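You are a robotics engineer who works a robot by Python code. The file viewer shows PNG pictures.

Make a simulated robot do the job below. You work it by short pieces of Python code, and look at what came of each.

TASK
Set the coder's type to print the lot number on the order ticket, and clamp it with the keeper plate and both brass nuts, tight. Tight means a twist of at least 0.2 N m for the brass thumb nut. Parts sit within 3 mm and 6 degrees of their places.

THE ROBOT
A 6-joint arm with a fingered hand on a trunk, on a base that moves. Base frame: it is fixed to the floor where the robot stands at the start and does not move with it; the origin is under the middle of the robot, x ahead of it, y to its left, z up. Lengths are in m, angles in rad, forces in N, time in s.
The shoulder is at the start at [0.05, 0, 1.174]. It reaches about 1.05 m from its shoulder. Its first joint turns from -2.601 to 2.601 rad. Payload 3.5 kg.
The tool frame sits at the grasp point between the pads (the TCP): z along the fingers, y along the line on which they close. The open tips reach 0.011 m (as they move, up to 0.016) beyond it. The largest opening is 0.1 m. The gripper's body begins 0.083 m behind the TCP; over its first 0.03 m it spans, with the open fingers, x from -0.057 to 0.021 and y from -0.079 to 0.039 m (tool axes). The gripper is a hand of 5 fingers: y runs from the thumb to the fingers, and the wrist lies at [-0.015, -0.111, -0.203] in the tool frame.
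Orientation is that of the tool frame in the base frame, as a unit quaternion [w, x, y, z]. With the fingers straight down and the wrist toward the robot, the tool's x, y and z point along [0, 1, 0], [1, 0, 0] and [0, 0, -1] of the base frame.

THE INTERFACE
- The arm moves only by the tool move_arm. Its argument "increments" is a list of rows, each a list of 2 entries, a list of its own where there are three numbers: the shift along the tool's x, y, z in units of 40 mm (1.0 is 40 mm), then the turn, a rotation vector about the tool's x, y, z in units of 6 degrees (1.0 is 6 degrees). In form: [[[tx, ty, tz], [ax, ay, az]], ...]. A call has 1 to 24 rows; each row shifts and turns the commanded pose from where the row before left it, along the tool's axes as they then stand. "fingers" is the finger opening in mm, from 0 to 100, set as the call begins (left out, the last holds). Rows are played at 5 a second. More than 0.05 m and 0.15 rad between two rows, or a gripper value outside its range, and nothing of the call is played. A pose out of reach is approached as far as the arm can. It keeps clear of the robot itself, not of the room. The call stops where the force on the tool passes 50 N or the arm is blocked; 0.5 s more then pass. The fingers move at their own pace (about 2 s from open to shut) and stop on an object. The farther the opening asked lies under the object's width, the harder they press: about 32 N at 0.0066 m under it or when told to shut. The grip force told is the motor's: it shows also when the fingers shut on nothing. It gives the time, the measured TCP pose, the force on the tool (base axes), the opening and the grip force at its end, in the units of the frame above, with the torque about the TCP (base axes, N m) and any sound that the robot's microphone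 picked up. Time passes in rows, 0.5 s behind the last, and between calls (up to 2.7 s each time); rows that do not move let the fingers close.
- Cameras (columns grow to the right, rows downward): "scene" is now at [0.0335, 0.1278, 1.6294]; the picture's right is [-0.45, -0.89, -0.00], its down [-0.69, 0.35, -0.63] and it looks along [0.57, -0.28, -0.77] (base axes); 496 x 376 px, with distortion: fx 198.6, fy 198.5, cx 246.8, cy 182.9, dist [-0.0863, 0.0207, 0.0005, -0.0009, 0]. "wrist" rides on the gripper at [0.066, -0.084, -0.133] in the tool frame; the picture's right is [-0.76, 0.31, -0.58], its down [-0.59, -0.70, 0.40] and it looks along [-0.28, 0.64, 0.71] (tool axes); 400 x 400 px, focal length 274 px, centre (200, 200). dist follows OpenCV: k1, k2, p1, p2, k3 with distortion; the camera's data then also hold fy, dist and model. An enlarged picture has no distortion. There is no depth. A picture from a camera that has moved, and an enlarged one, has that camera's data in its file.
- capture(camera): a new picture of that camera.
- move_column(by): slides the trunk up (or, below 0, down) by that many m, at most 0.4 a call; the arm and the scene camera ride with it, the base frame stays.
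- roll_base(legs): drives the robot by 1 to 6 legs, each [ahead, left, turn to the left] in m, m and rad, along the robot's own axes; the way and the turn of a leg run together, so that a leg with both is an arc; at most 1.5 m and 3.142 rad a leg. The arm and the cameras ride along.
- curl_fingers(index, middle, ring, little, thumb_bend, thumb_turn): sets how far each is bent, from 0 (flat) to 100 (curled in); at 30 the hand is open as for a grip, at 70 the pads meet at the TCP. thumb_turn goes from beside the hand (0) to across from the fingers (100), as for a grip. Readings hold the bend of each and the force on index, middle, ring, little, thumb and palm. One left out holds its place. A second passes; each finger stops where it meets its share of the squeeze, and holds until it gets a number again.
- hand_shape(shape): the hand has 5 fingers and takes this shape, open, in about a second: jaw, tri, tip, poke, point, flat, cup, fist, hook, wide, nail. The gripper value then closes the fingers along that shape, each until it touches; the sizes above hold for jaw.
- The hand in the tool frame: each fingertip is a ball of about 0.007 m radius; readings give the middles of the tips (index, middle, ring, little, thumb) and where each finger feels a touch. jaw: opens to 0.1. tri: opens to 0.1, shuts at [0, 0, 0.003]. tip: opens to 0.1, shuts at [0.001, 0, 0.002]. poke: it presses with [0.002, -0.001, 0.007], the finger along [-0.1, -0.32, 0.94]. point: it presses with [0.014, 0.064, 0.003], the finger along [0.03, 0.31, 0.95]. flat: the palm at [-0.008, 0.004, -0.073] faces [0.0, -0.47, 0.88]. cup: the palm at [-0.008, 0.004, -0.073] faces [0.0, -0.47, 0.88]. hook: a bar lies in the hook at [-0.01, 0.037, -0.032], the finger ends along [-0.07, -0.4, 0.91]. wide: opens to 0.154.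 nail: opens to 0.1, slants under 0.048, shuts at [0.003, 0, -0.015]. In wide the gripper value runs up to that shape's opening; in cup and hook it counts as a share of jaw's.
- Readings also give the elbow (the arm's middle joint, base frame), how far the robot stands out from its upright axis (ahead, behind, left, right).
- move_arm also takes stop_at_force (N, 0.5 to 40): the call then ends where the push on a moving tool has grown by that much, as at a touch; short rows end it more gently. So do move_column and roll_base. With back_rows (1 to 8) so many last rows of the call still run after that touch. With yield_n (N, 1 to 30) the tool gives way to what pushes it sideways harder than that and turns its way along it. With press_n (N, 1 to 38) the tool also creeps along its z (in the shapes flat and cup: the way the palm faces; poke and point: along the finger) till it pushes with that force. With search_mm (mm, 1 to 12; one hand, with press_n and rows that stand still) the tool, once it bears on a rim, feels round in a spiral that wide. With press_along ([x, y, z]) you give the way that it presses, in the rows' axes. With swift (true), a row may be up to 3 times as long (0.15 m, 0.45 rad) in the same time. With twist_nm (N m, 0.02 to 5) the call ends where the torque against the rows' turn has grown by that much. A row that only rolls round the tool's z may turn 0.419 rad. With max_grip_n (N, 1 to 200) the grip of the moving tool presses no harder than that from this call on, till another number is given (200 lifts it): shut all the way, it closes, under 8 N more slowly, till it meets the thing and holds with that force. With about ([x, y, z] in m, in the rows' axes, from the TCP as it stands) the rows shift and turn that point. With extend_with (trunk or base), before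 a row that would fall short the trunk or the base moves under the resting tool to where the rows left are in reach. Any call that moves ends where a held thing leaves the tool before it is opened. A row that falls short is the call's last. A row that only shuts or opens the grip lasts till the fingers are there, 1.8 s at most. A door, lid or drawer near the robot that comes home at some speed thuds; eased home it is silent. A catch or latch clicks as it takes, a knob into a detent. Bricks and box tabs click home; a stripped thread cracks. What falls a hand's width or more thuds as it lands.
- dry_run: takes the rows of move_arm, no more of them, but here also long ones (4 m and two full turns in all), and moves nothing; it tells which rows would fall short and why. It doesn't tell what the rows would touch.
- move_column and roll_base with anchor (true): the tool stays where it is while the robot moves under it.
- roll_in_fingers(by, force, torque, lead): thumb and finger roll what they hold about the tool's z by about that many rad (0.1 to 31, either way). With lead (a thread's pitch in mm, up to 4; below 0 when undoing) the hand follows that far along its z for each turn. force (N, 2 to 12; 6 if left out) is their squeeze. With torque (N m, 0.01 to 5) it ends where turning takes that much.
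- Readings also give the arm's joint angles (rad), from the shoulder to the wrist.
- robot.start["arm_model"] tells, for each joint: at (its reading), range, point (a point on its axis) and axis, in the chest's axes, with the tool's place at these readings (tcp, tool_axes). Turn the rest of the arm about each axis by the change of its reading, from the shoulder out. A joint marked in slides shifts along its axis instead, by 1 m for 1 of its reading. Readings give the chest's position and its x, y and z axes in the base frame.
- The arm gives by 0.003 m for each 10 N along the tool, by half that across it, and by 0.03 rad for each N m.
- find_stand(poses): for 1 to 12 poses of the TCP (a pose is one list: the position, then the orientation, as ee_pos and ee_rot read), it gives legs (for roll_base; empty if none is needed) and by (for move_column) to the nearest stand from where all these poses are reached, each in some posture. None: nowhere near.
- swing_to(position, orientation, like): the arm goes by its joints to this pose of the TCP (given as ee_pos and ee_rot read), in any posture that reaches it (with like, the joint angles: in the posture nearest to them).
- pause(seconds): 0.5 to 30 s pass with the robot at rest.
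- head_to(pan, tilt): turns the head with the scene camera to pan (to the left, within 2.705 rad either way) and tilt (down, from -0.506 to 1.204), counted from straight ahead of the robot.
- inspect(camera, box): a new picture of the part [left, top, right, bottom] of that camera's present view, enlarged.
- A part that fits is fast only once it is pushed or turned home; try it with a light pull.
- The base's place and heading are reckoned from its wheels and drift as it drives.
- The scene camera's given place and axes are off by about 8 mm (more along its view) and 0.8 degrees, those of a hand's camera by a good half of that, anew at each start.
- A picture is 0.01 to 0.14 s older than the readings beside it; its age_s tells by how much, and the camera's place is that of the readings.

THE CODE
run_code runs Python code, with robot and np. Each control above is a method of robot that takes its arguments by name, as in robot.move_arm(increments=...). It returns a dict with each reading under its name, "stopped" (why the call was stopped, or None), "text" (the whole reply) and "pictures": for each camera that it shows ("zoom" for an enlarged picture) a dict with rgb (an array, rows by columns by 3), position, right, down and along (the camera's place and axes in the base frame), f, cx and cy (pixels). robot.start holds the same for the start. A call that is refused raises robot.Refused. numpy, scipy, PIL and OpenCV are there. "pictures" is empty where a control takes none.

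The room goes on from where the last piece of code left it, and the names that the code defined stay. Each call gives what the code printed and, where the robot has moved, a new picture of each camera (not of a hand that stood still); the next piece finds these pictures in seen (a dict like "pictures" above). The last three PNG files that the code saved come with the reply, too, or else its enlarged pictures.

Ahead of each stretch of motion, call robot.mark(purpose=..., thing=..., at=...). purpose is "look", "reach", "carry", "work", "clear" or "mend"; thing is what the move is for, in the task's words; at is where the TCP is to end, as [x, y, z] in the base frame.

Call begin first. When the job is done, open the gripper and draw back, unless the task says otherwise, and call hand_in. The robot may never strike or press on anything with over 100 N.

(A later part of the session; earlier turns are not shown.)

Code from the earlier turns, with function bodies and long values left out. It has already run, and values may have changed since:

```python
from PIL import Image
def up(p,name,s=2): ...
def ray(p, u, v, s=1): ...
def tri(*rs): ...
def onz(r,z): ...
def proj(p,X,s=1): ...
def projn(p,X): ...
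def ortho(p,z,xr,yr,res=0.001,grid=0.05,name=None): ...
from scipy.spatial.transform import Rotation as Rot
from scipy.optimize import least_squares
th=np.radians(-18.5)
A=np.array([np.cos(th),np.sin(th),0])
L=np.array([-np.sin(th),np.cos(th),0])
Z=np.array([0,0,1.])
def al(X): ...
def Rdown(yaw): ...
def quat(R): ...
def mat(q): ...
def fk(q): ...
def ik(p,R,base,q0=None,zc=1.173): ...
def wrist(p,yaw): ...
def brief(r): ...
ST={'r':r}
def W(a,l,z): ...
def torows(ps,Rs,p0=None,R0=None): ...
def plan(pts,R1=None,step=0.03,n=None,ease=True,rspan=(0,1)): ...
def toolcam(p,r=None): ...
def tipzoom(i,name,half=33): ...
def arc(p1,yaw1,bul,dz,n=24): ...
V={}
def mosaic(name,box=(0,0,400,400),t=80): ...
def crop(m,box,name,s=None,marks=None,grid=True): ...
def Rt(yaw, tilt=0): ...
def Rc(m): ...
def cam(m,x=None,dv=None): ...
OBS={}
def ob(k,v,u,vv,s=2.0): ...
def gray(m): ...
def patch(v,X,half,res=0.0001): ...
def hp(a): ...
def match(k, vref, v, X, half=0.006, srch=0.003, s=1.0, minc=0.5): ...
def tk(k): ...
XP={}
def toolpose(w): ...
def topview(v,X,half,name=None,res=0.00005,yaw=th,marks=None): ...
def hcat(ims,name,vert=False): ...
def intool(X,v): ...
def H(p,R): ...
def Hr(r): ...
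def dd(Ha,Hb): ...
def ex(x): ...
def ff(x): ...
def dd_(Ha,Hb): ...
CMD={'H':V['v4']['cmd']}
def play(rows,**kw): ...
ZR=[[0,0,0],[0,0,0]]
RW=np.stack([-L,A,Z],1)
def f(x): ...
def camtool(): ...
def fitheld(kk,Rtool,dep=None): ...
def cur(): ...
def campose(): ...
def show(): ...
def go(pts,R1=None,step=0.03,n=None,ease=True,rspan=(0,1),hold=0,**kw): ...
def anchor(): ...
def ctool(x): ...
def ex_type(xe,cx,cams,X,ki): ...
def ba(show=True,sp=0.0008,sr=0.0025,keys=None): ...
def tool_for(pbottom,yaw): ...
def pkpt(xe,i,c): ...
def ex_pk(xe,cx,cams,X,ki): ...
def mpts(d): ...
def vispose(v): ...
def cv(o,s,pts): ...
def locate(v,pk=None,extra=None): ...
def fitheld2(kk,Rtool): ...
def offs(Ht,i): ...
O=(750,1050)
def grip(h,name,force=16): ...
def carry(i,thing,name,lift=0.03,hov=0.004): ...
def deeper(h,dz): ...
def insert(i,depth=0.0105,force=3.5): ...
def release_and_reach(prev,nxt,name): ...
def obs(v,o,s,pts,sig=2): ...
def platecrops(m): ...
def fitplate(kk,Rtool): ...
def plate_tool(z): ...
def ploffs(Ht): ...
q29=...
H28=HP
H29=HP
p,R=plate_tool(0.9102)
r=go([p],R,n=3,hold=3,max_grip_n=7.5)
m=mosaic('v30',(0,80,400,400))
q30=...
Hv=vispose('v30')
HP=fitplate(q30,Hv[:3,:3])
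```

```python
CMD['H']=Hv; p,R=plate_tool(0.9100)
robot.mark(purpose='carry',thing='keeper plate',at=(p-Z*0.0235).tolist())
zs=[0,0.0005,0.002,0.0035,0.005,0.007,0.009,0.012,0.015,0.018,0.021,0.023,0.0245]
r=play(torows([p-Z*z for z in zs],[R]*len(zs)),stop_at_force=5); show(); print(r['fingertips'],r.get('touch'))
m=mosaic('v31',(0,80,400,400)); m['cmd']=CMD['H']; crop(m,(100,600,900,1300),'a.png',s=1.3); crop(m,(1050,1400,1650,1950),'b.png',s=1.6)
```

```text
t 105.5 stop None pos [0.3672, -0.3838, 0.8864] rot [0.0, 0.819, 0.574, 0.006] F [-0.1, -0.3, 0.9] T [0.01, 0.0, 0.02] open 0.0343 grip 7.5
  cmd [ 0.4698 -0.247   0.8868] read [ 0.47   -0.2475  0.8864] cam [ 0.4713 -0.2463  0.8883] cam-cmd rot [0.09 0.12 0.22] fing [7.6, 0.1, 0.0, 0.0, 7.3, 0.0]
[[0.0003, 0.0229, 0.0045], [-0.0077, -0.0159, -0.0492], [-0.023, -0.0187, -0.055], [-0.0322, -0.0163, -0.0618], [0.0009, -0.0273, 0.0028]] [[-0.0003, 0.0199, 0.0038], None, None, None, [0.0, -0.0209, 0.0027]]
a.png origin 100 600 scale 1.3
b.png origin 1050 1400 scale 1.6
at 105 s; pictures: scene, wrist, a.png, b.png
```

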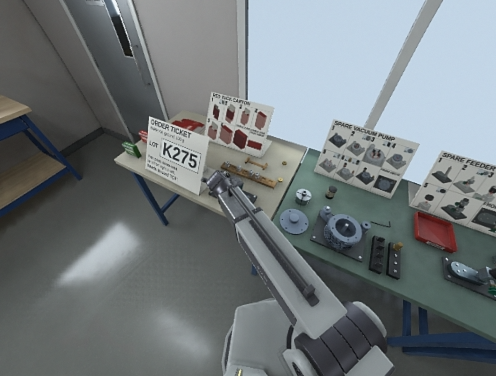

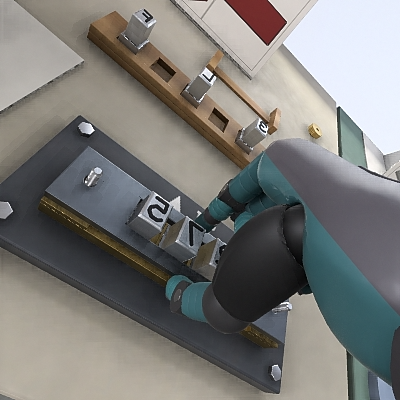

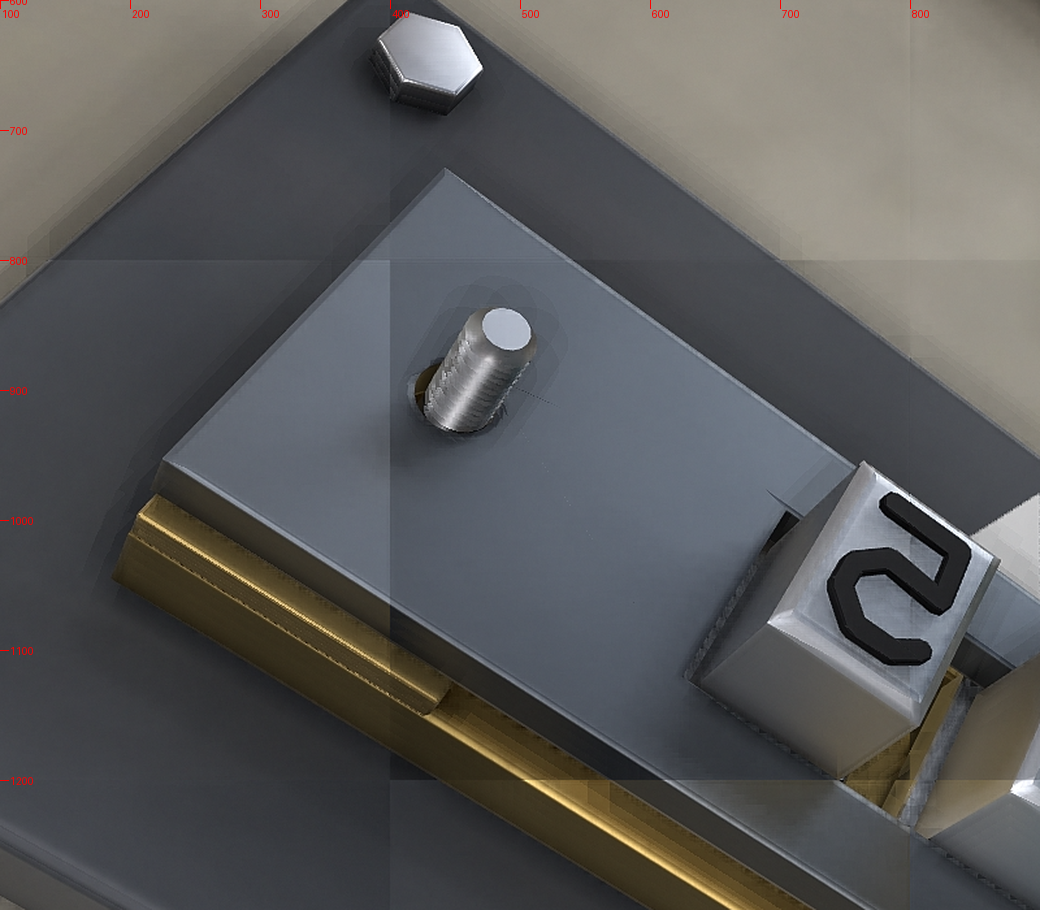

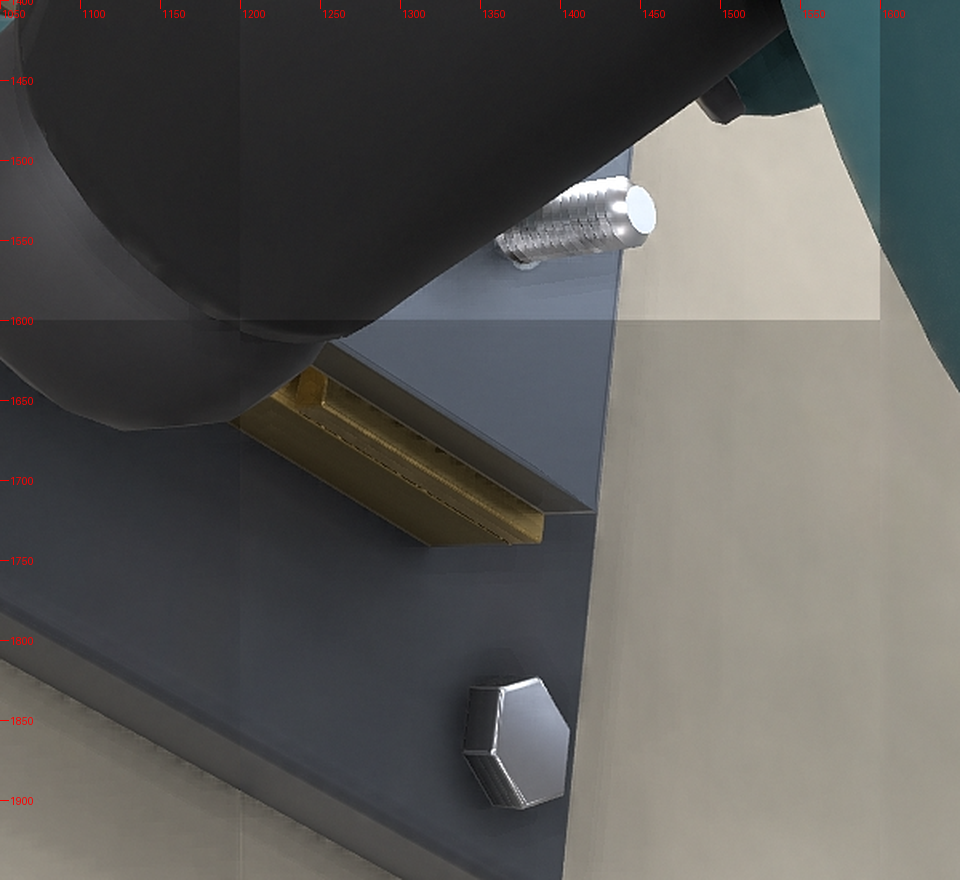

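```python
obs('v31',(100,600),1.3,{'bBL':(430,54),'padFL':(140,513),'padFR':(445,699),'studL':(506,329)},1.5); obs('v31',(1050,1400),1.6,{'padRFR':(542,542),'studR':(641,209)},1.5)
for k in('F','L'): print(match(k,'v7','v31',XP[k],half=.005,srch=0.004,s=2))
locate('v31'); Hv=vispose('v31')
q31={**cv((100,600),1.3,{'BL':(446,168),'FL':(163,459),'FLb':(153,488),'wFL':(684,677)}),**cv((1050,1400),1.6,{'FR':(594,512),'FRb':(542,513)})}
HP=fitplate(q31,Hv[:3,:3]); ploffs(Hv); print('pad z',XP['padBL'][2],'stud',XP['studL'][2])
for k in('L','4'): print(match(k,'v6','v27',XP[k],half=.004,srch=0.004,s=2))
locate('v27')
N1=onz(ray(cam(V['v27']),1425,1912),XP['nut2'][2]); print('nut1',al(N1),'nut2',al(XP['nut2']))
def ring(c,X,r,n=48,R=np.eye(3)): 
    t=np.linspace(0,2*np.pi,n+1); return projn(c,X+(np.stack([np.cos(t),np.sin(t),0*t],1)*r)@R.T)
c=cam(V['v27']); crop(V['v27'],(1300,1790,1510,2000),'a.png',s=4,marks=[ring(c,N1,0.012),ring(c,N1-Z*0.010,0.012),ring(c,N1,0.003)])
c=cam(V['v24']); crop(V['v24'],(1450,1590,1630,1710),'b.png',s=5,marks=[proj(c,XP['studR']-Z*0.001*i+A*0.0033+L*0.001) for i in range(0,21,2)])
```

```text
(array([ 0.0023, -0.0003,  0.    ]), np.float32(0.8343964))
(array([ 0.0033, -0.0011,  0.    ]), np.float32(0.8687864))
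locate v31 n 8 dv [-1.15 -0.01 -0.09  1.09  1.94  0.47] rms 0.9 vis-cmd [0.14 0.41 1.17 0.12 0.24 0.25]
plate in tool [ 0.   -1.46  1.13] rot right/away/up [-0.12  0.48 -1.02] res [-0.7 -0.1  0.6  1.2 -0.2 -1.1  0.3 -0.4 -2.5  0.   2.5  0.3] sd [0.06 0.11 0.17 0.46 0.18 0.09]
hL underside - stud top (a,l,z) mm [  0.04   0.37 -19.  ]
hR underside - stud top (a,l,z) mm [  0.42   0.36 -19.46]
pad z 0.8808877822854431 stud 0.9011879029798059
(array([ 0.0034, -0.0011,  0.    ]), np.float32(0.97856504))
(array([0.0018, 0.0002, 0.    ]), np.float32(0.65771824))
locate v27 n 2 dv [-2.45  0.77  0.43 -0.04  5.14 11.83] rms 1.11 vis-cmd [-1.05  2.7  -1.85 -0.19  0.43  0.77]
nut1 [ 0.6841 -0.4263  0.8629] nut2 [ 0.8195 -0.4009  0.8629]
a.png origin 1300 1790 scale 4
b.png origin 1450 1590 scale 5
at 105 s; pictures: a.png, b.png
```

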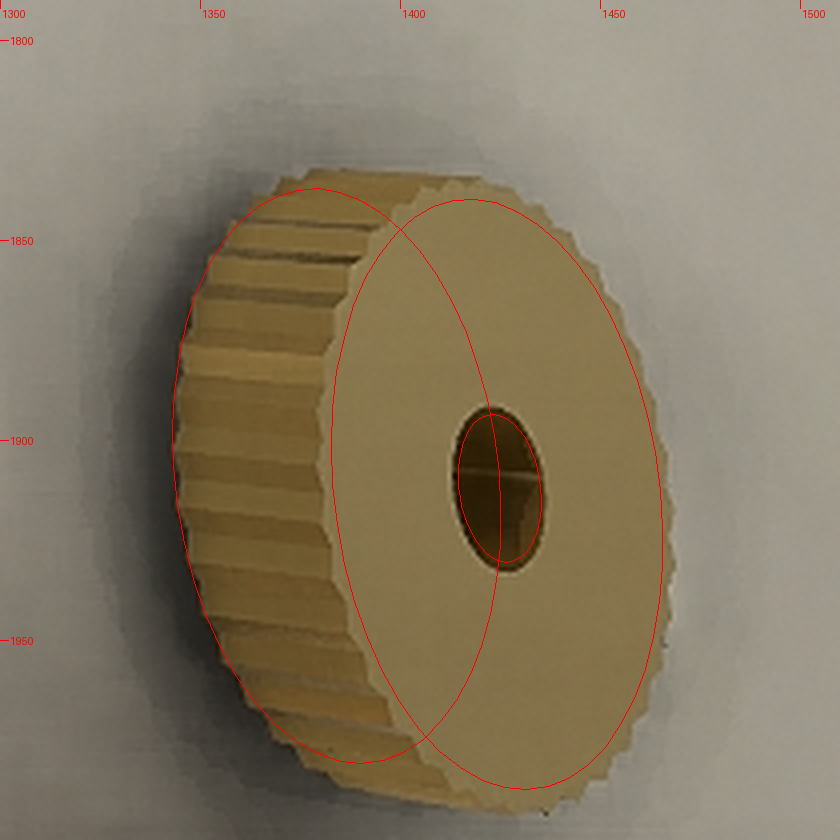

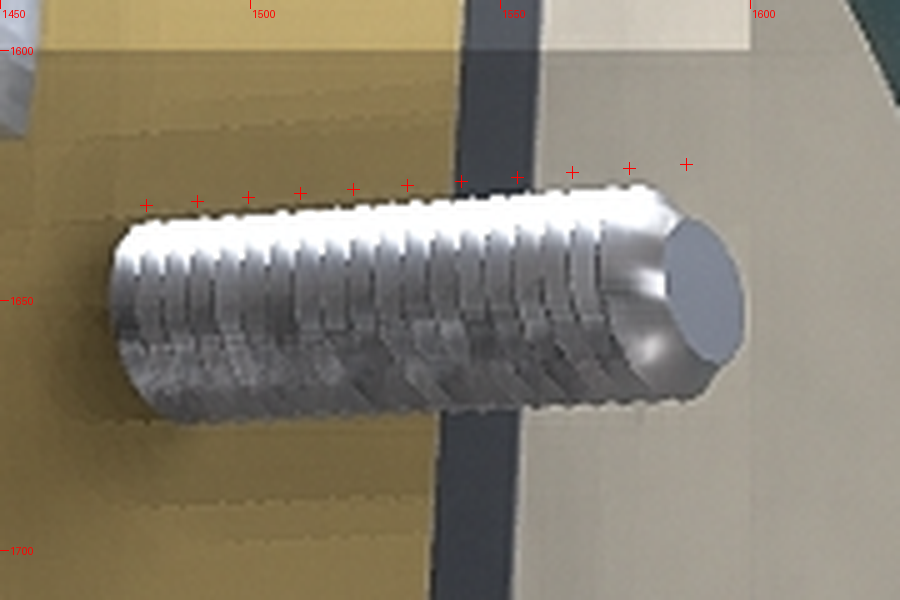

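```python
CMD['H']=Hv; pc,Rc_=cur()
robot.mark(purpose='clear',thing='keeper plate',at=(pc+Z*0.036).tolist())
r=play(torows([pc]*2+[pc+Z*0.004,pc+Z*0.018,pc+Z*0.036],[Rc_]*5),fingers=52); show()
N1=W(0.685,-0.4275,0.8629); Rn=Rdown(th+np.radians(15)); pg=N1+Z*0.0065
robot.mark(purpose='reach',thing='brass nut',at=(N1+Z*0.001).tolist())
pc,_=cur(); u=np.r_[(pg-pc)[:2],0]; u/=np.linalg.norm(u)
r=go([pc+Z*0.006+u*0.04,pg+Z*0.05-u*0.05,pg+Z*0.022-u*0.004,pg],Rn,step=0.024,rspan=(0.1,0.8),fingers=38); print(r['fingertips'])
m=mosaic('v32',(80,80,320,400)); m['cmd']=CMD['H']
crop(m,(750,1050,1150,1450),'a.png',s=2.5)
yy=robot.inspect(camera='scene',box=[205,165,267,212])['pictures']['zoom']; up(yy,'b.png')
```

```text
t 112.1 stop None pos [0.3672, -0.384, 0.9215] rot [0.0, 0.819, 0.574, 0.005] F [-1.0, -0.5, 0.6] T [0.0, -0.03, -0.02] open 0.0569 grip 0.1
  cmd [ 0.4699 -0.2466  0.924 ] read [ 0.4701 -0.2476  0.9215] cam [ 0.471  -0.2453  0.9232] cam-cmd rot [ 0.08 -0.01 -0.01] fing [0.0, 0.1, 0.1, 0.0, 0.1, 0.0]
t 115.9 stop None pos [0.5131, -0.624, 0.8682] rot [0.001, 0.731, 0.683, 0.0] F [-0.6, 0.0, 0.1] T [0.03, -0.02, -0.01] open 0.0403 grip 0.0
  cmd [ 0.685  -0.4275  0.8694] read [ 0.6846 -0.4289  0.8682] cam [ 0.6856 -0.4291  0.8683] cam-cmd rot [-0.08 -0.24 -0.32] fing [0.0, 0.0, 0.0, 0.1, 0.0, 0.1]
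[[-0.0006, 0.0265, 0.0036], [-0.0087, -0.0113, -0.0322], [-0.0232, -0.0173, -0.0401], [-0.0325, -0.0163, -0.0495], [0.0, -0.0263, 0.0018]]
a.png origin 750 1050 scale 2.5
at 116 s; pictures: scene, wrist, a.png, b.png
```

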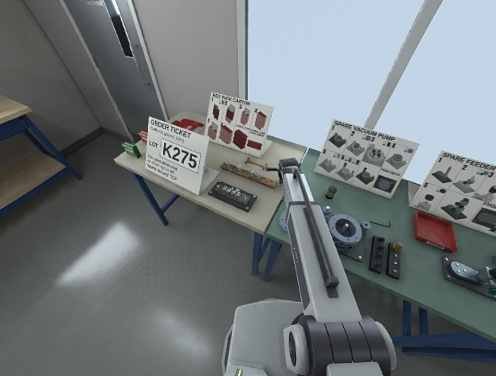

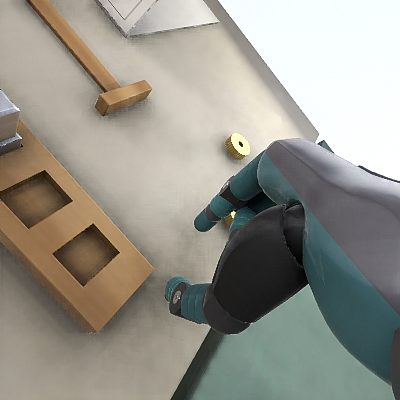

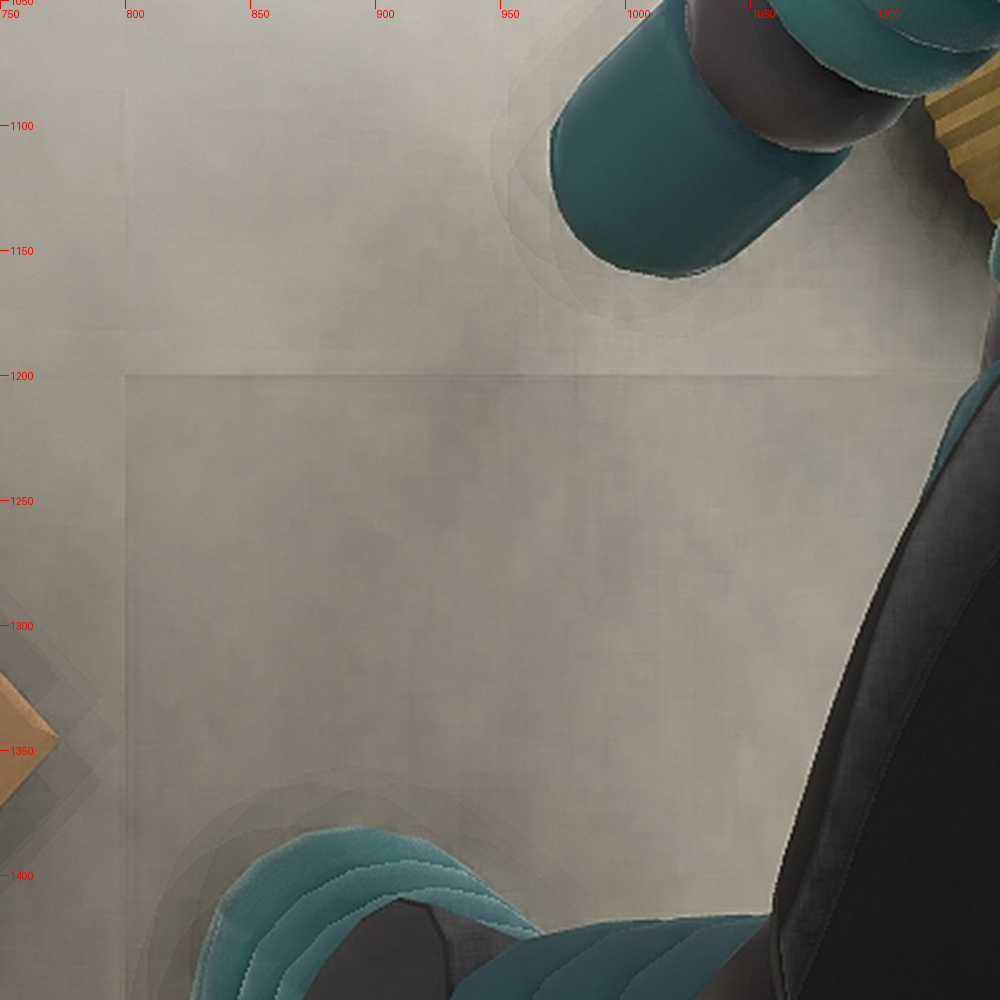

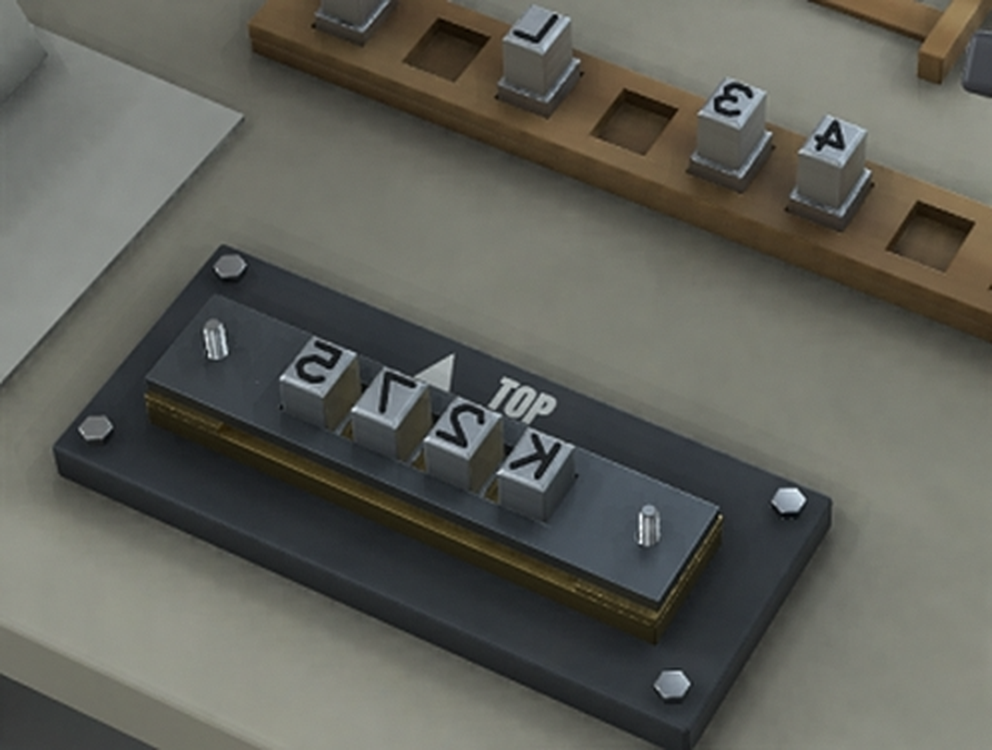

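```python
print(ST['r']['text'])
c=cam(V['v32']); print(proj(c,N1),proj(c,XP['nut2']))
crop(V['v32'],(900,550,1400,1250),'a.png',s=1.4,marks=[proj(c,XP['nut2'])])
for uv in ((1120,1089),(1150,1140)): print(al(onz(ray(c,*uv),0.8539)))
yy=robot.inspect(camera='scene',box=[250,140,320,200])['pictures']['zoom']; up(yy,'b.png')
```

```text
time_s: 115.9
ee_pos: [0.5131, -0.624, 0.8682]
ee_rot: [0.001, 0.731, 0.683, 0.0]
ft_force: [-0.6, 0.0, 0.1]
wrist_torque: [0.03, -0.02, -0.01]
opening: 0.0403
gripper_force: 0.0
shape: tip
bend: [54.0, 91.0, 94.0, 96.0, 54.0, 100.0]
finger forces: [0.0, 0.0, 0.0, 0.1, 0.0, 0.1]
fingertips: [[-0.0006, 0.0265, 0.0036], [-0.0087, -0.0113, -0.0322], [-0.0232, -0.0173, -0.0401], [-0.0325, -0.0163, -0.0495], [0.0, -0.0263, 0.0018]]
joint angles: [-0.143, 1.403, 0.0, 0.14, -0.183, -0.775, 0.302]
elbow: [0.3068, -0.6487, 1.0896]
joints allow a turn about the tool's z of: [2.269, -2.443]
trunk travel left (down, up): [-0.669, 0.041]
robot x, y, heading: [-0.2518, -0.7205, 0.005]
stands out: [0.808, 0.326, 0.311, 0.31]
chest position: [-0.2521, -0.7191, 1.1737]
chest axes: [[1.0, 0.0036, 0.0005], [-0.0036, 1.0, -0.0009], [-0.0005, 0.0009, 1.0]]
head pan, tilt: [0.148, 0.848]
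[ 944.0202 1256.2769] [1202.0576  715.8928]
a.png origin 900 550 scale 1.4
[ 0.7409 -0.4364  0.8539]
[ 0.7384 -0.446   0.8539]
at 116 s; pictures: a.png, b.png
```

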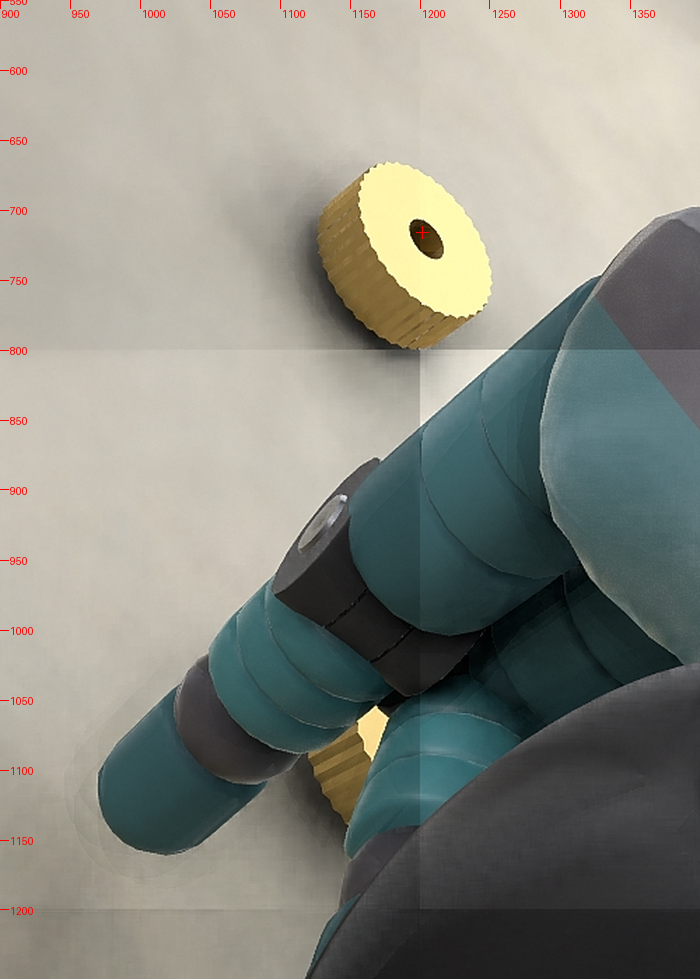

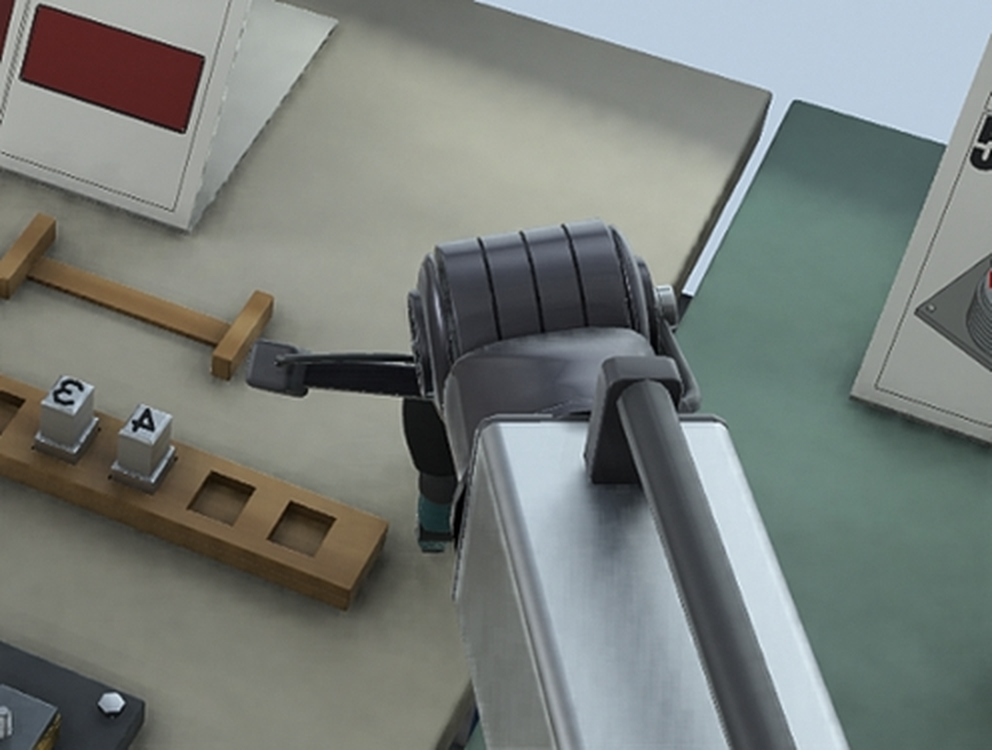

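```python
import os,glob
fs=sorted(glob.glob('*scene*'),key=os.path.getmtime); print(fs[-8:], os.listdir('.')[-5:], len(os.listdir('.')))
Hs=CMD['H'].copy(); CMD['H']=H(pc,Rc_)
ps,Rs=plan([pc+Z*0.006+u*0.04,pg+Z*0.05-u*0.05,pg+Z*0.022-u*0.004,pg],Rn,step=0.024,rspan=(0.1,0.8)); CMD['H']=Hs
for p_,R_ in zip(ps,Rs): print(al(p_),'index',al(p_+R_@np.array([0,0.0265,0.0105])))
if fs:
    hcat([Image.open(f).crop((250,145,310,205)).resize((300,300),Image.LANCZOS) for f in fs[-4:]],'a.png')
```

```text
[] ['c.png', '.shown', 'printed.txt', 'pics', 'b.png'] 10
[ 0.4774 -0.2529  0.926 ] index [ 0.504  -0.2535  0.9156]
[ 0.4925 -0.2656  0.9294] index [ 0.519  -0.2662  0.919 ]
[ 0.5076 -0.2783  0.93  ] index [ 0.5341 -0.2782  0.9196]
[ 0.5229 -0.2912  0.9298] index [ 0.5495 -0.2904  0.9194]
[ 0.5385 -0.3043  0.9294] index [ 0.565  -0.3028  0.919 ]
[ 0.5541 -0.3174  0.9287] index [ 0.5806 -0.3153  0.9183]
[ 0.5697 -0.3306  0.9279] index [ 0.5961 -0.3277  0.9175]
[ 0.5853 -0.3436  0.9268] index [ 0.6116 -0.3401  0.9163]
[ 0.6006 -0.3565  0.9254] index [ 0.6268 -0.3523  0.915 ]
[ 0.6156 -0.3692  0.9238] index [ 0.6417 -0.3643  0.9134]
[ 0.6303 -0.3815  0.9219] index [ 0.6562 -0.3759  0.9115]
[ 0.6445 -0.3934  0.9198] index [ 0.6702 -0.3871  0.9093]
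[ 0.6595 -0.406   0.9146] index [ 0.6851 -0.3992  0.9041]
[ 0.6743 -0.4185  0.9035] index [ 0.6999 -0.4116  0.893 ]
[ 0.6825 -0.4254  0.8895] index [ 0.708  -0.4185  0.879 ]
[ 0.6847 -0.4273  0.876 ] index [ 0.7103 -0.4204  0.8655]
[ 0.685  -0.4275  0.8694] index [ 0.7106 -0.4206  0.8589]
at 116 s; pictures: none, as the robot has not moved
```

```python
fs=sorted(glob.glob('pics/*scene*'),key=os.path.getmtime); print(fs[-8:])
hcat([Image.open(f).crop((255,150,305,200)).resize((300,300),Image.LANCZOS) for f in fs[-5:]],'a.png')
```

```text
['pics/523_scene.json', 'pics/392_scene.json', 'pics/040_scene.png', 'pics/458_scene.json', 'pics/318_scene.json', 'pics/458_scene.png', 'pics/035_scene.png', 'pics/001_scene.json']
Traceback (most recent call last):
  File "code77", line 3, in <module>
    hcat([Image.open(f).crop((255,150,305,200)).resize((300,300),Image.LANCZOS) for f in fs[-5:]],'a.png')
          ~~~~~~~~~~^^^
PIL.UnidentifiedImageError: cannot identify image file 'pics/458_scene.json'
at 116 s; pictures: none, as the robot has not moved
```

```python
fs=sorted(glob.glob('pics/*scene.png')); print(fs[-6:])
hcat([Image.open(f).crop((255,150,305,200)).resize((250,250),Image.LANCZOS) for f in fs[-5:]],'a.png')
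```

```text
['pics/498_scene.png', 'pics/523_scene.png', 'pics/547_scene.png', 'pics/571_scene.png', 'pics/595_scene.png', 'pics/614_scene.png']
at 116 s; pictures: a.png
```

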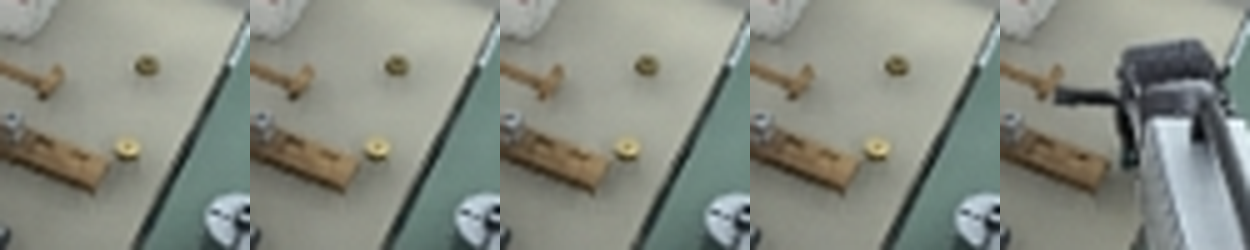

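```python
c=cam(V['v32'])
Ps=np.array([onz(ray(c,*uv),0.8539) for uv in cv(O,2.5,dict(enumerate([(922,97),(935,135),(950,168),(975,200),(997,224)]))).values()]+[onz(ray(c,*uv),0.8629) for uv in cv((900,550),1.4,dict(enumerate([(357,725),(362,745),(372,760)]))).values()])
s=least_squares(lambda x:np.linalg.norm(Ps[:,:2]-x,axis=1)-0.0127,W(0.752,-0.443,0)[:2]); N1=np.r_[s.x,0.8629]; print(al(N1),s.fun*1000)
anchor(); pc,Rc_=cur(); ph=N1+Z*0.022
robot.mark(purpose='mend',thing='brass nut',at=ph.tolist())
r=go([pc+Z*0.012,pc+Z*0.022+A*0.012,ph+Z*0.003-A*0.015,ph],n=10,fingers=42); print(r['fingertips'])
m=mosaic('v33',(80,80,320,400)); m['cmd']=CMD['H']
crop(m,(700,1100,1100,1500),'a.png',s=2.5)
```

```text
[ 0.7508 -0.4442  0.8629] [ 0.1284  0.1138  0.2471  0.001  -0.0053 -0.1554  0.0804 -0.4109]
t 118.4 stop None pos [0.5719, -0.659, 0.8853] rot [0.001, 0.731, 0.683, 0.0] F [-0.2, -0.4, 0.5] T [0.02, 0.02, -0.02] open 0.0437 grip 0.1
  cmd [ 0.7508 -0.4442  0.8849] read [ 0.7515 -0.4435  0.8853] cam [ 0.7513 -0.4441  0.8866] cam-cmd rot [ 0.06  0.02 -0.03] fing [0.0, 0.0, 0.0, 0.0, 0.1, 0.1]
[[0.0, 0.0279, 0.0043], [-0.0087, -0.0113, -0.0322], [-0.0232, -0.0173, -0.0401], [-0.0325, -0.0163, -0.0495], [0.0, -0.028, 0.0018]]
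a.png origin 700 1100 scale 2.5
at 118 s; pictures: scene, wrist, a.png
```

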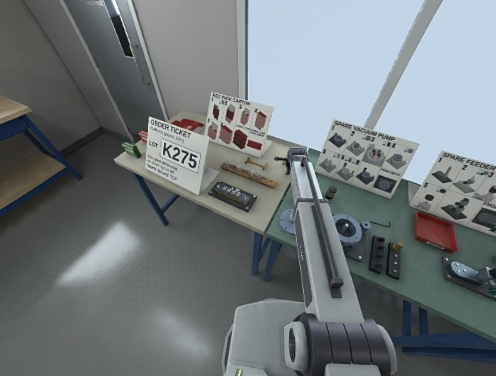

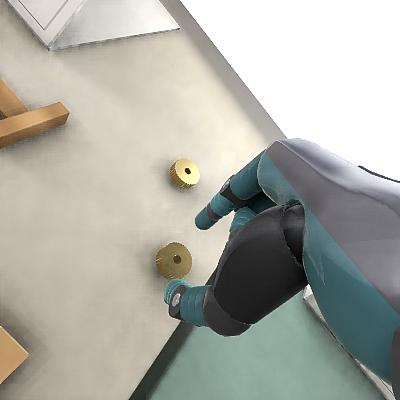

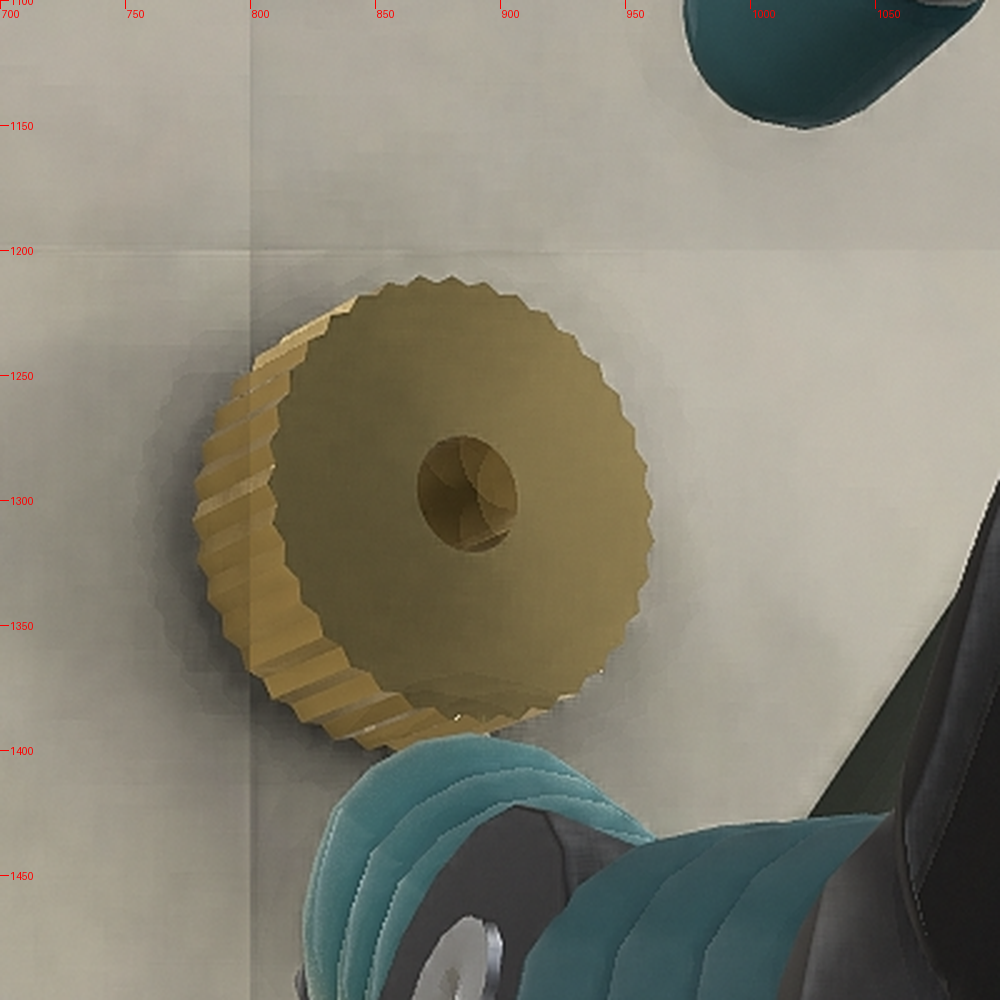

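```python
def nutfit(top,hole,bot=None,r=None,hgt=None,zfix=None,Rtool=None,level=False):
    # in the tool frame; x = centre of the top face, tilt (2), radius, height
    c=camtool(); Rt0=(cur()[1] if Rtool is None else Rtool).T@RW
    def rad(uv,X,n):
        o,d=ray(c,*uv); Y=o+d*((X-o)@n)/(d@n); return np.linalg.norm(Y-X)
    def f(x):
        R=Rt0@Rot.from_rotvec([x[3],x[4],0]).as_matrix(); n=R[:,2]
        res=[(rad(uv,x[:3],n)-x[5])/0.00015 for uv in top]+[(rad(uv,x[:3]-n*x[6],n)-x[5])/0.0002 for uv in (bot or [])]
        if hole is not None: res+=list((proj(c,x[:3])-hole)/1.0)
        res+=[(x[5]-(r or 0.0128))/(1e-5 if r else 1e-2),(x[6]-(hgt or 0.009))/(1e-5 if hgt else 1e-2)]
        if zfix is not None: res.append((x[2]-zfix)/1e-5)
        if level: res+=[x[3]/1e-4,x[4]/1e-4]
        return res
    s=least_squares(f,np.array([0,0,0.002,0,0,0.0128,0.009]),x_scale=[.001]*3+[.03]*2+[.001]*2); x=s.x; C=np.linalg.pinv(s.jac.T@s.jac)
    print('nut top in tool',(x[:3]*1000).round(2),'tilt right/away',np.degrees(x[3:5]).round(2),'r,h',(x[5:]*1000).round(2),'rms',np.sqrt((s.fun**2).mean()).round(2),'sd',(np.sqrt(np.diag(C))[:5]*[1e3,1e3,1e3,57,57]).round(2))
    return {'p':x[:3].copy(),'R':Rt0@Rot.from_rotvec([x[3],x[4],0]).as_matrix(),'r':x[5],'h':x[6]}
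def lst(o,s,pts): return [(o[0]+u/s,o[1]+v/s) for u,v in pts]
ON=(700,1100)
ob('nut2','v32',1204.3,720.7)
w_=V['v33']['rgb'][830:880,915:975].astype(float).sum(2); mk=w_<np.percentile(w_,85)*0.6; yy_,xx_=np.nonzero(mk); ob('nut2','v33',915+xx_.mean()+.5,830+yy_.mean()+.5); print(OBS['nut2'])
X,e=tri(*[ray(cam(V[v]),*uv[:2]) for v,uv in OBS['nut2'].items()]); print('nut2',al(X),e); N2=X
pcam,_=campose(); zt=pcam[2]-0.8629; print(zt)
top=lst(ON,2.5,[(420,275),(519,296),(577,335),(620,395),(648,467),(654,541),(640,610),(603,671),(577,696),(497,724),(420,711),(353,668),(300,605),(272,530),(269,438),(289,372),(330,316),(388,282)])
bot=lst(ON,2.5,[(192,519),(197,443),(215,408),(207,601),(249,672),(301,722),(371,751)])
hn=nutfit(top,lst(ON,2.5,[(467,494)])[0],bot,zfix=zt)
hn=nutfit(top,lst(ON,2.5,[(467,494)])[0],bot,r=0.013)
```

```text
{'v14': (1220.0, 671.0, 2), 'v24': (1656.6666666666667, 722.5, 2), 'v32': (1204.3, 720.7, 2.0), 'v33': (938.4987546699875, 855.6930261519302, 2.0)}
nut2 [ 0.8212 -0.4019  0.8619] [0.0005, 0.0003, 0.0003, 0.0003]
0.02366619992058072
nut top in tool [-0.57 -0.1  23.67] tilt right/away [ 0.31 -0.01] r,h [13.06  9.1 ] rms 0.39 sd [0.05 0.05 0.01 0.59 0.63]
nut top in tool [-0.22 -0.56 22.82] tilt right/away [ 0.31 -0.  ] r,h [13.    9.06] rms 0.39 sd [0.31 0.4  0.74 0.59 0.63]
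at 118 s; pictures: none, as the robot has not moved
```

```python
robot.mark(purpose='reach',thing='brass nut',at=(N1+Z*0.001).tolist())
dz=[0.005,0.005,0.004,0.003,0.002,0.002,0.0015,0.0015]
rows=[[[(-0.0005 if i==0 else 0)/0.04,0,d/0.04],[0,0,0]] for i,d in enumerate(dz)]
r=play(rows,stop_at_force=2.0); show(); print(r['fingertips'],r.get('touch'))
m=mosaic('v34',(80,160,240,320)); m['cmd']=CMD['H']
crop(m,(750,1050,1150,1450),'a.png',s=2.5)
```

```text
t 120.9 stop stopped in row 8: the force on the tool changed by as much as was asked; the commanded pose now lies on the row's line, as far along as the tool got pos [0.5703, -0.6602, 0.8624] rot [0.001, 0.731, 0.683, 0.0] F [-0.3, 0.7, 1.5] T [0.0, 0.06, -0.01] open 0.0427 grip 0.1
  cmd [ 0.751  -0.4447  0.8609] read [ 0.7503 -0.4451  0.8624] cam [ 0.7505 -0.4443  0.8642] cam-cmd rot [-0.05  0.09 -0.03] fing [0.1, 0.1, 0.1, 0.0, 2.2, 0.1]
[[0.0, 0.0279, 0.0043], [-0.0087, -0.0113, -0.0322], [-0.0232, -0.0173, -0.0401], [-0.0325, -0.0163, -0.0495], [-0.0002, -0.0294, 0.0033]] [None, None, None, None, [0.0041, -0.0321, 0.0124]]
a.png origin 750 1050 scale 2.5
at 121 s; pictures: scene, wrist, a.png
```

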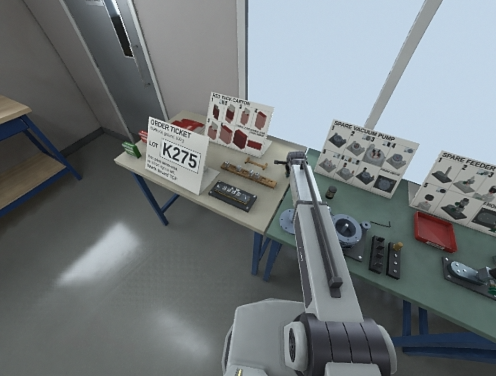

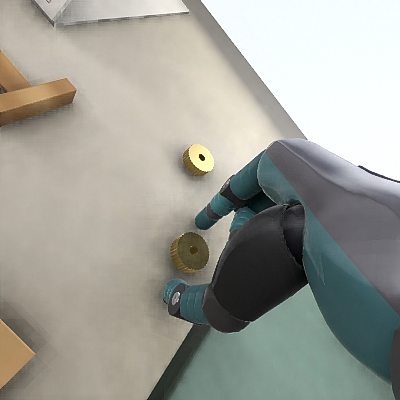

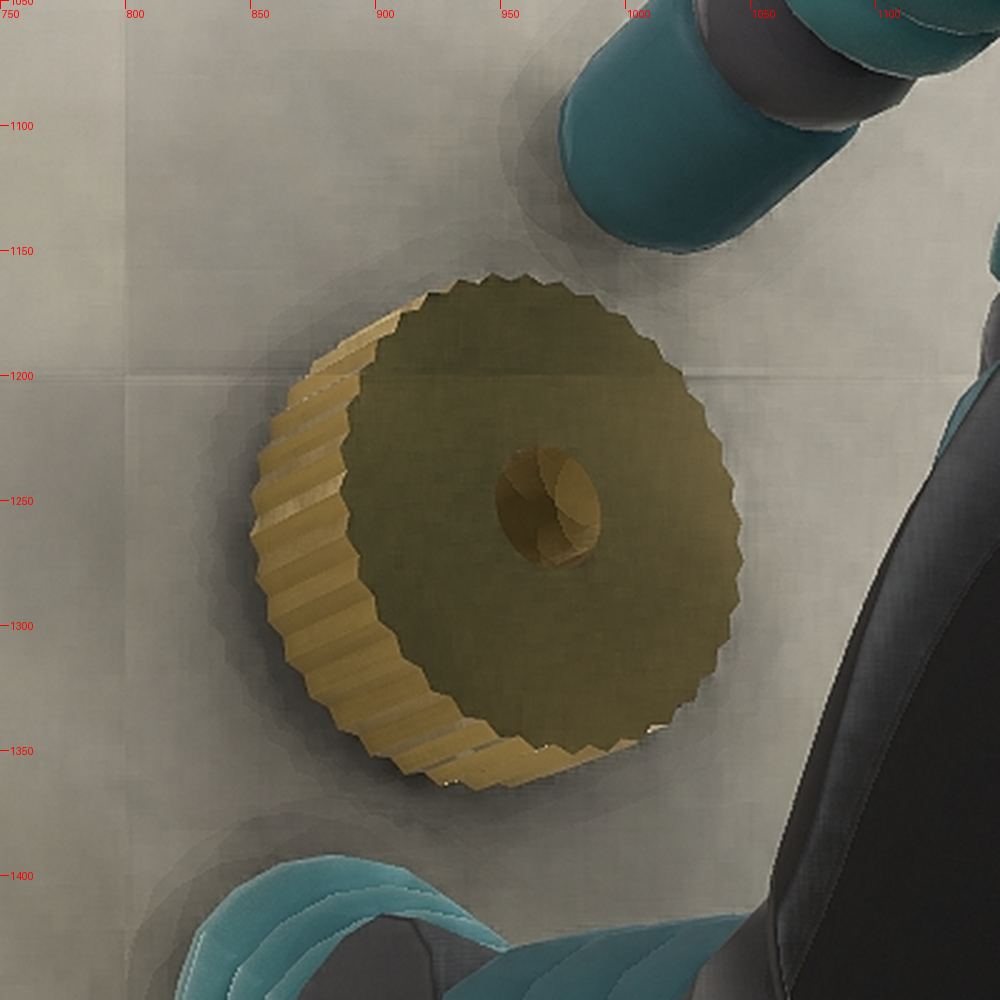

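```python
top=lst(O,2.5,[(492,272),(594,296),(657,341),(705,405),(735,483),(743,560),(731,636),(696,699),(668,724),(607,753),(536,747),(452,712),(396,646),(355,570),(340,486),(346,416),(378,338),(427,293)])
bot=lst(O,2.5,[(249,535),(256,456),(287,404),(267,620),(309,699),(371,754),(441,786),(477,791)])
hn=nutfit(top,lst(O,2.5,[(548,508)])[0],bot,r=0.013,hgt=0.009)
```

```text
nut top in tool [ 0.46 -0.16  1.02] tilt right/away [0.25 0.15] r,h [13.  9.] rms 0.56 sd [0.22 0.28 0.47 0.43 0.53]
at 121 s; pictures: none, as the robot has not moved
```

```python
anchor()
r=play([[[0.0002/0.04,0,0],[0,0,0]],ZR,ZR,ZR,ZR],fingers=0,max_grip_n=6.5); show(); print(r['fingertips'],r.get('touch'))
m=mosaic('v35',(80,160,240,320)); m['cmd']=CMD['H']; crop(m,(750,1050,1150,1450),'b.png',s=1.5)
if min(r['finger forces'][0],r['finger forces'][4])>1.5:
    pc,_=cur(); robot.mark(purpose='carry',thing='brass nut',at=(XP['studR']+Z*0.008).tolist())
    r=go([pc+Z*0.008,pc+Z*0.03-A*0.005],n=6); print(r['fingertips'],r.get('touch'))
    m=mosaic('v36',(80,160,240,320)); m['cmd']=CMD['H']; crop(m,(750,1050,1150,1450),'a.png',s=2.5)
```

```text
t 123.5 stop None pos [0.5713, -0.6594, 0.8617] rot [0.001, 0.731, 0.683, 0.0] F [0.7, -0.5, 2.4] T [0.03, 0.02, 0.01] open 0.0195 grip 6.3
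  cmd [ 0.7503 -0.4445  0.8633] read [ 0.751  -0.444   0.8617] cam [ 0.7527 -0.4442  0.8634] cam-cmd rot [ 0.07  0.07 -0.1 ] fing [7.7, 0.0, 0.0, 0.0, 10.2, 0.0]
[[0.0005, 0.016, 0.0031], [-0.0076, -0.0159, -0.0466], [-0.0222, -0.0205, -0.0531], [-0.0318, -0.0178, -0.0612], [0.0, -0.0187, 0.0023]] [[-0.0005, 0.0119, 0.003], None, None, None, [0.0025, -0.0152, 0.0054]]
b.png origin 750 1050 scale 1.5
t 125.0 stop None pos [0.5681, -0.6577, 0.891] rot [0.001, 0.731, 0.683, 0.0] F [-0.8, -0.1, -0.3] T [0.0, 0.0, 0.0] open 0.019 grip 5.9
  cmd [ 0.7453 -0.4445  0.8933] read [ 0.7474 -0.4435  0.891 ] cam [ 0.747  -0.4429  0.892 ] cam-cmd rot [ 0.1  -0.1  -0.06] fing [7.3, 0.0, 0.1, 0.1, 7.3, 0.0]
[[0.0005, 0.016, 0.0031], [-0.0078, -0.0154, -0.0493], [-0.0229, -0.0192, -0.0539], [-0.0321, -0.0163, -0.0631], [0.0, -0.0187, 0.0023]] [[0.0001, 0.0122, 0.0029], None, None, None, [0.002, -0.0136, 0.0033]]
a.png origin 750 1050 scale 2.5
at 125 s; pictures: scene, wrist, b.png, a.png
```

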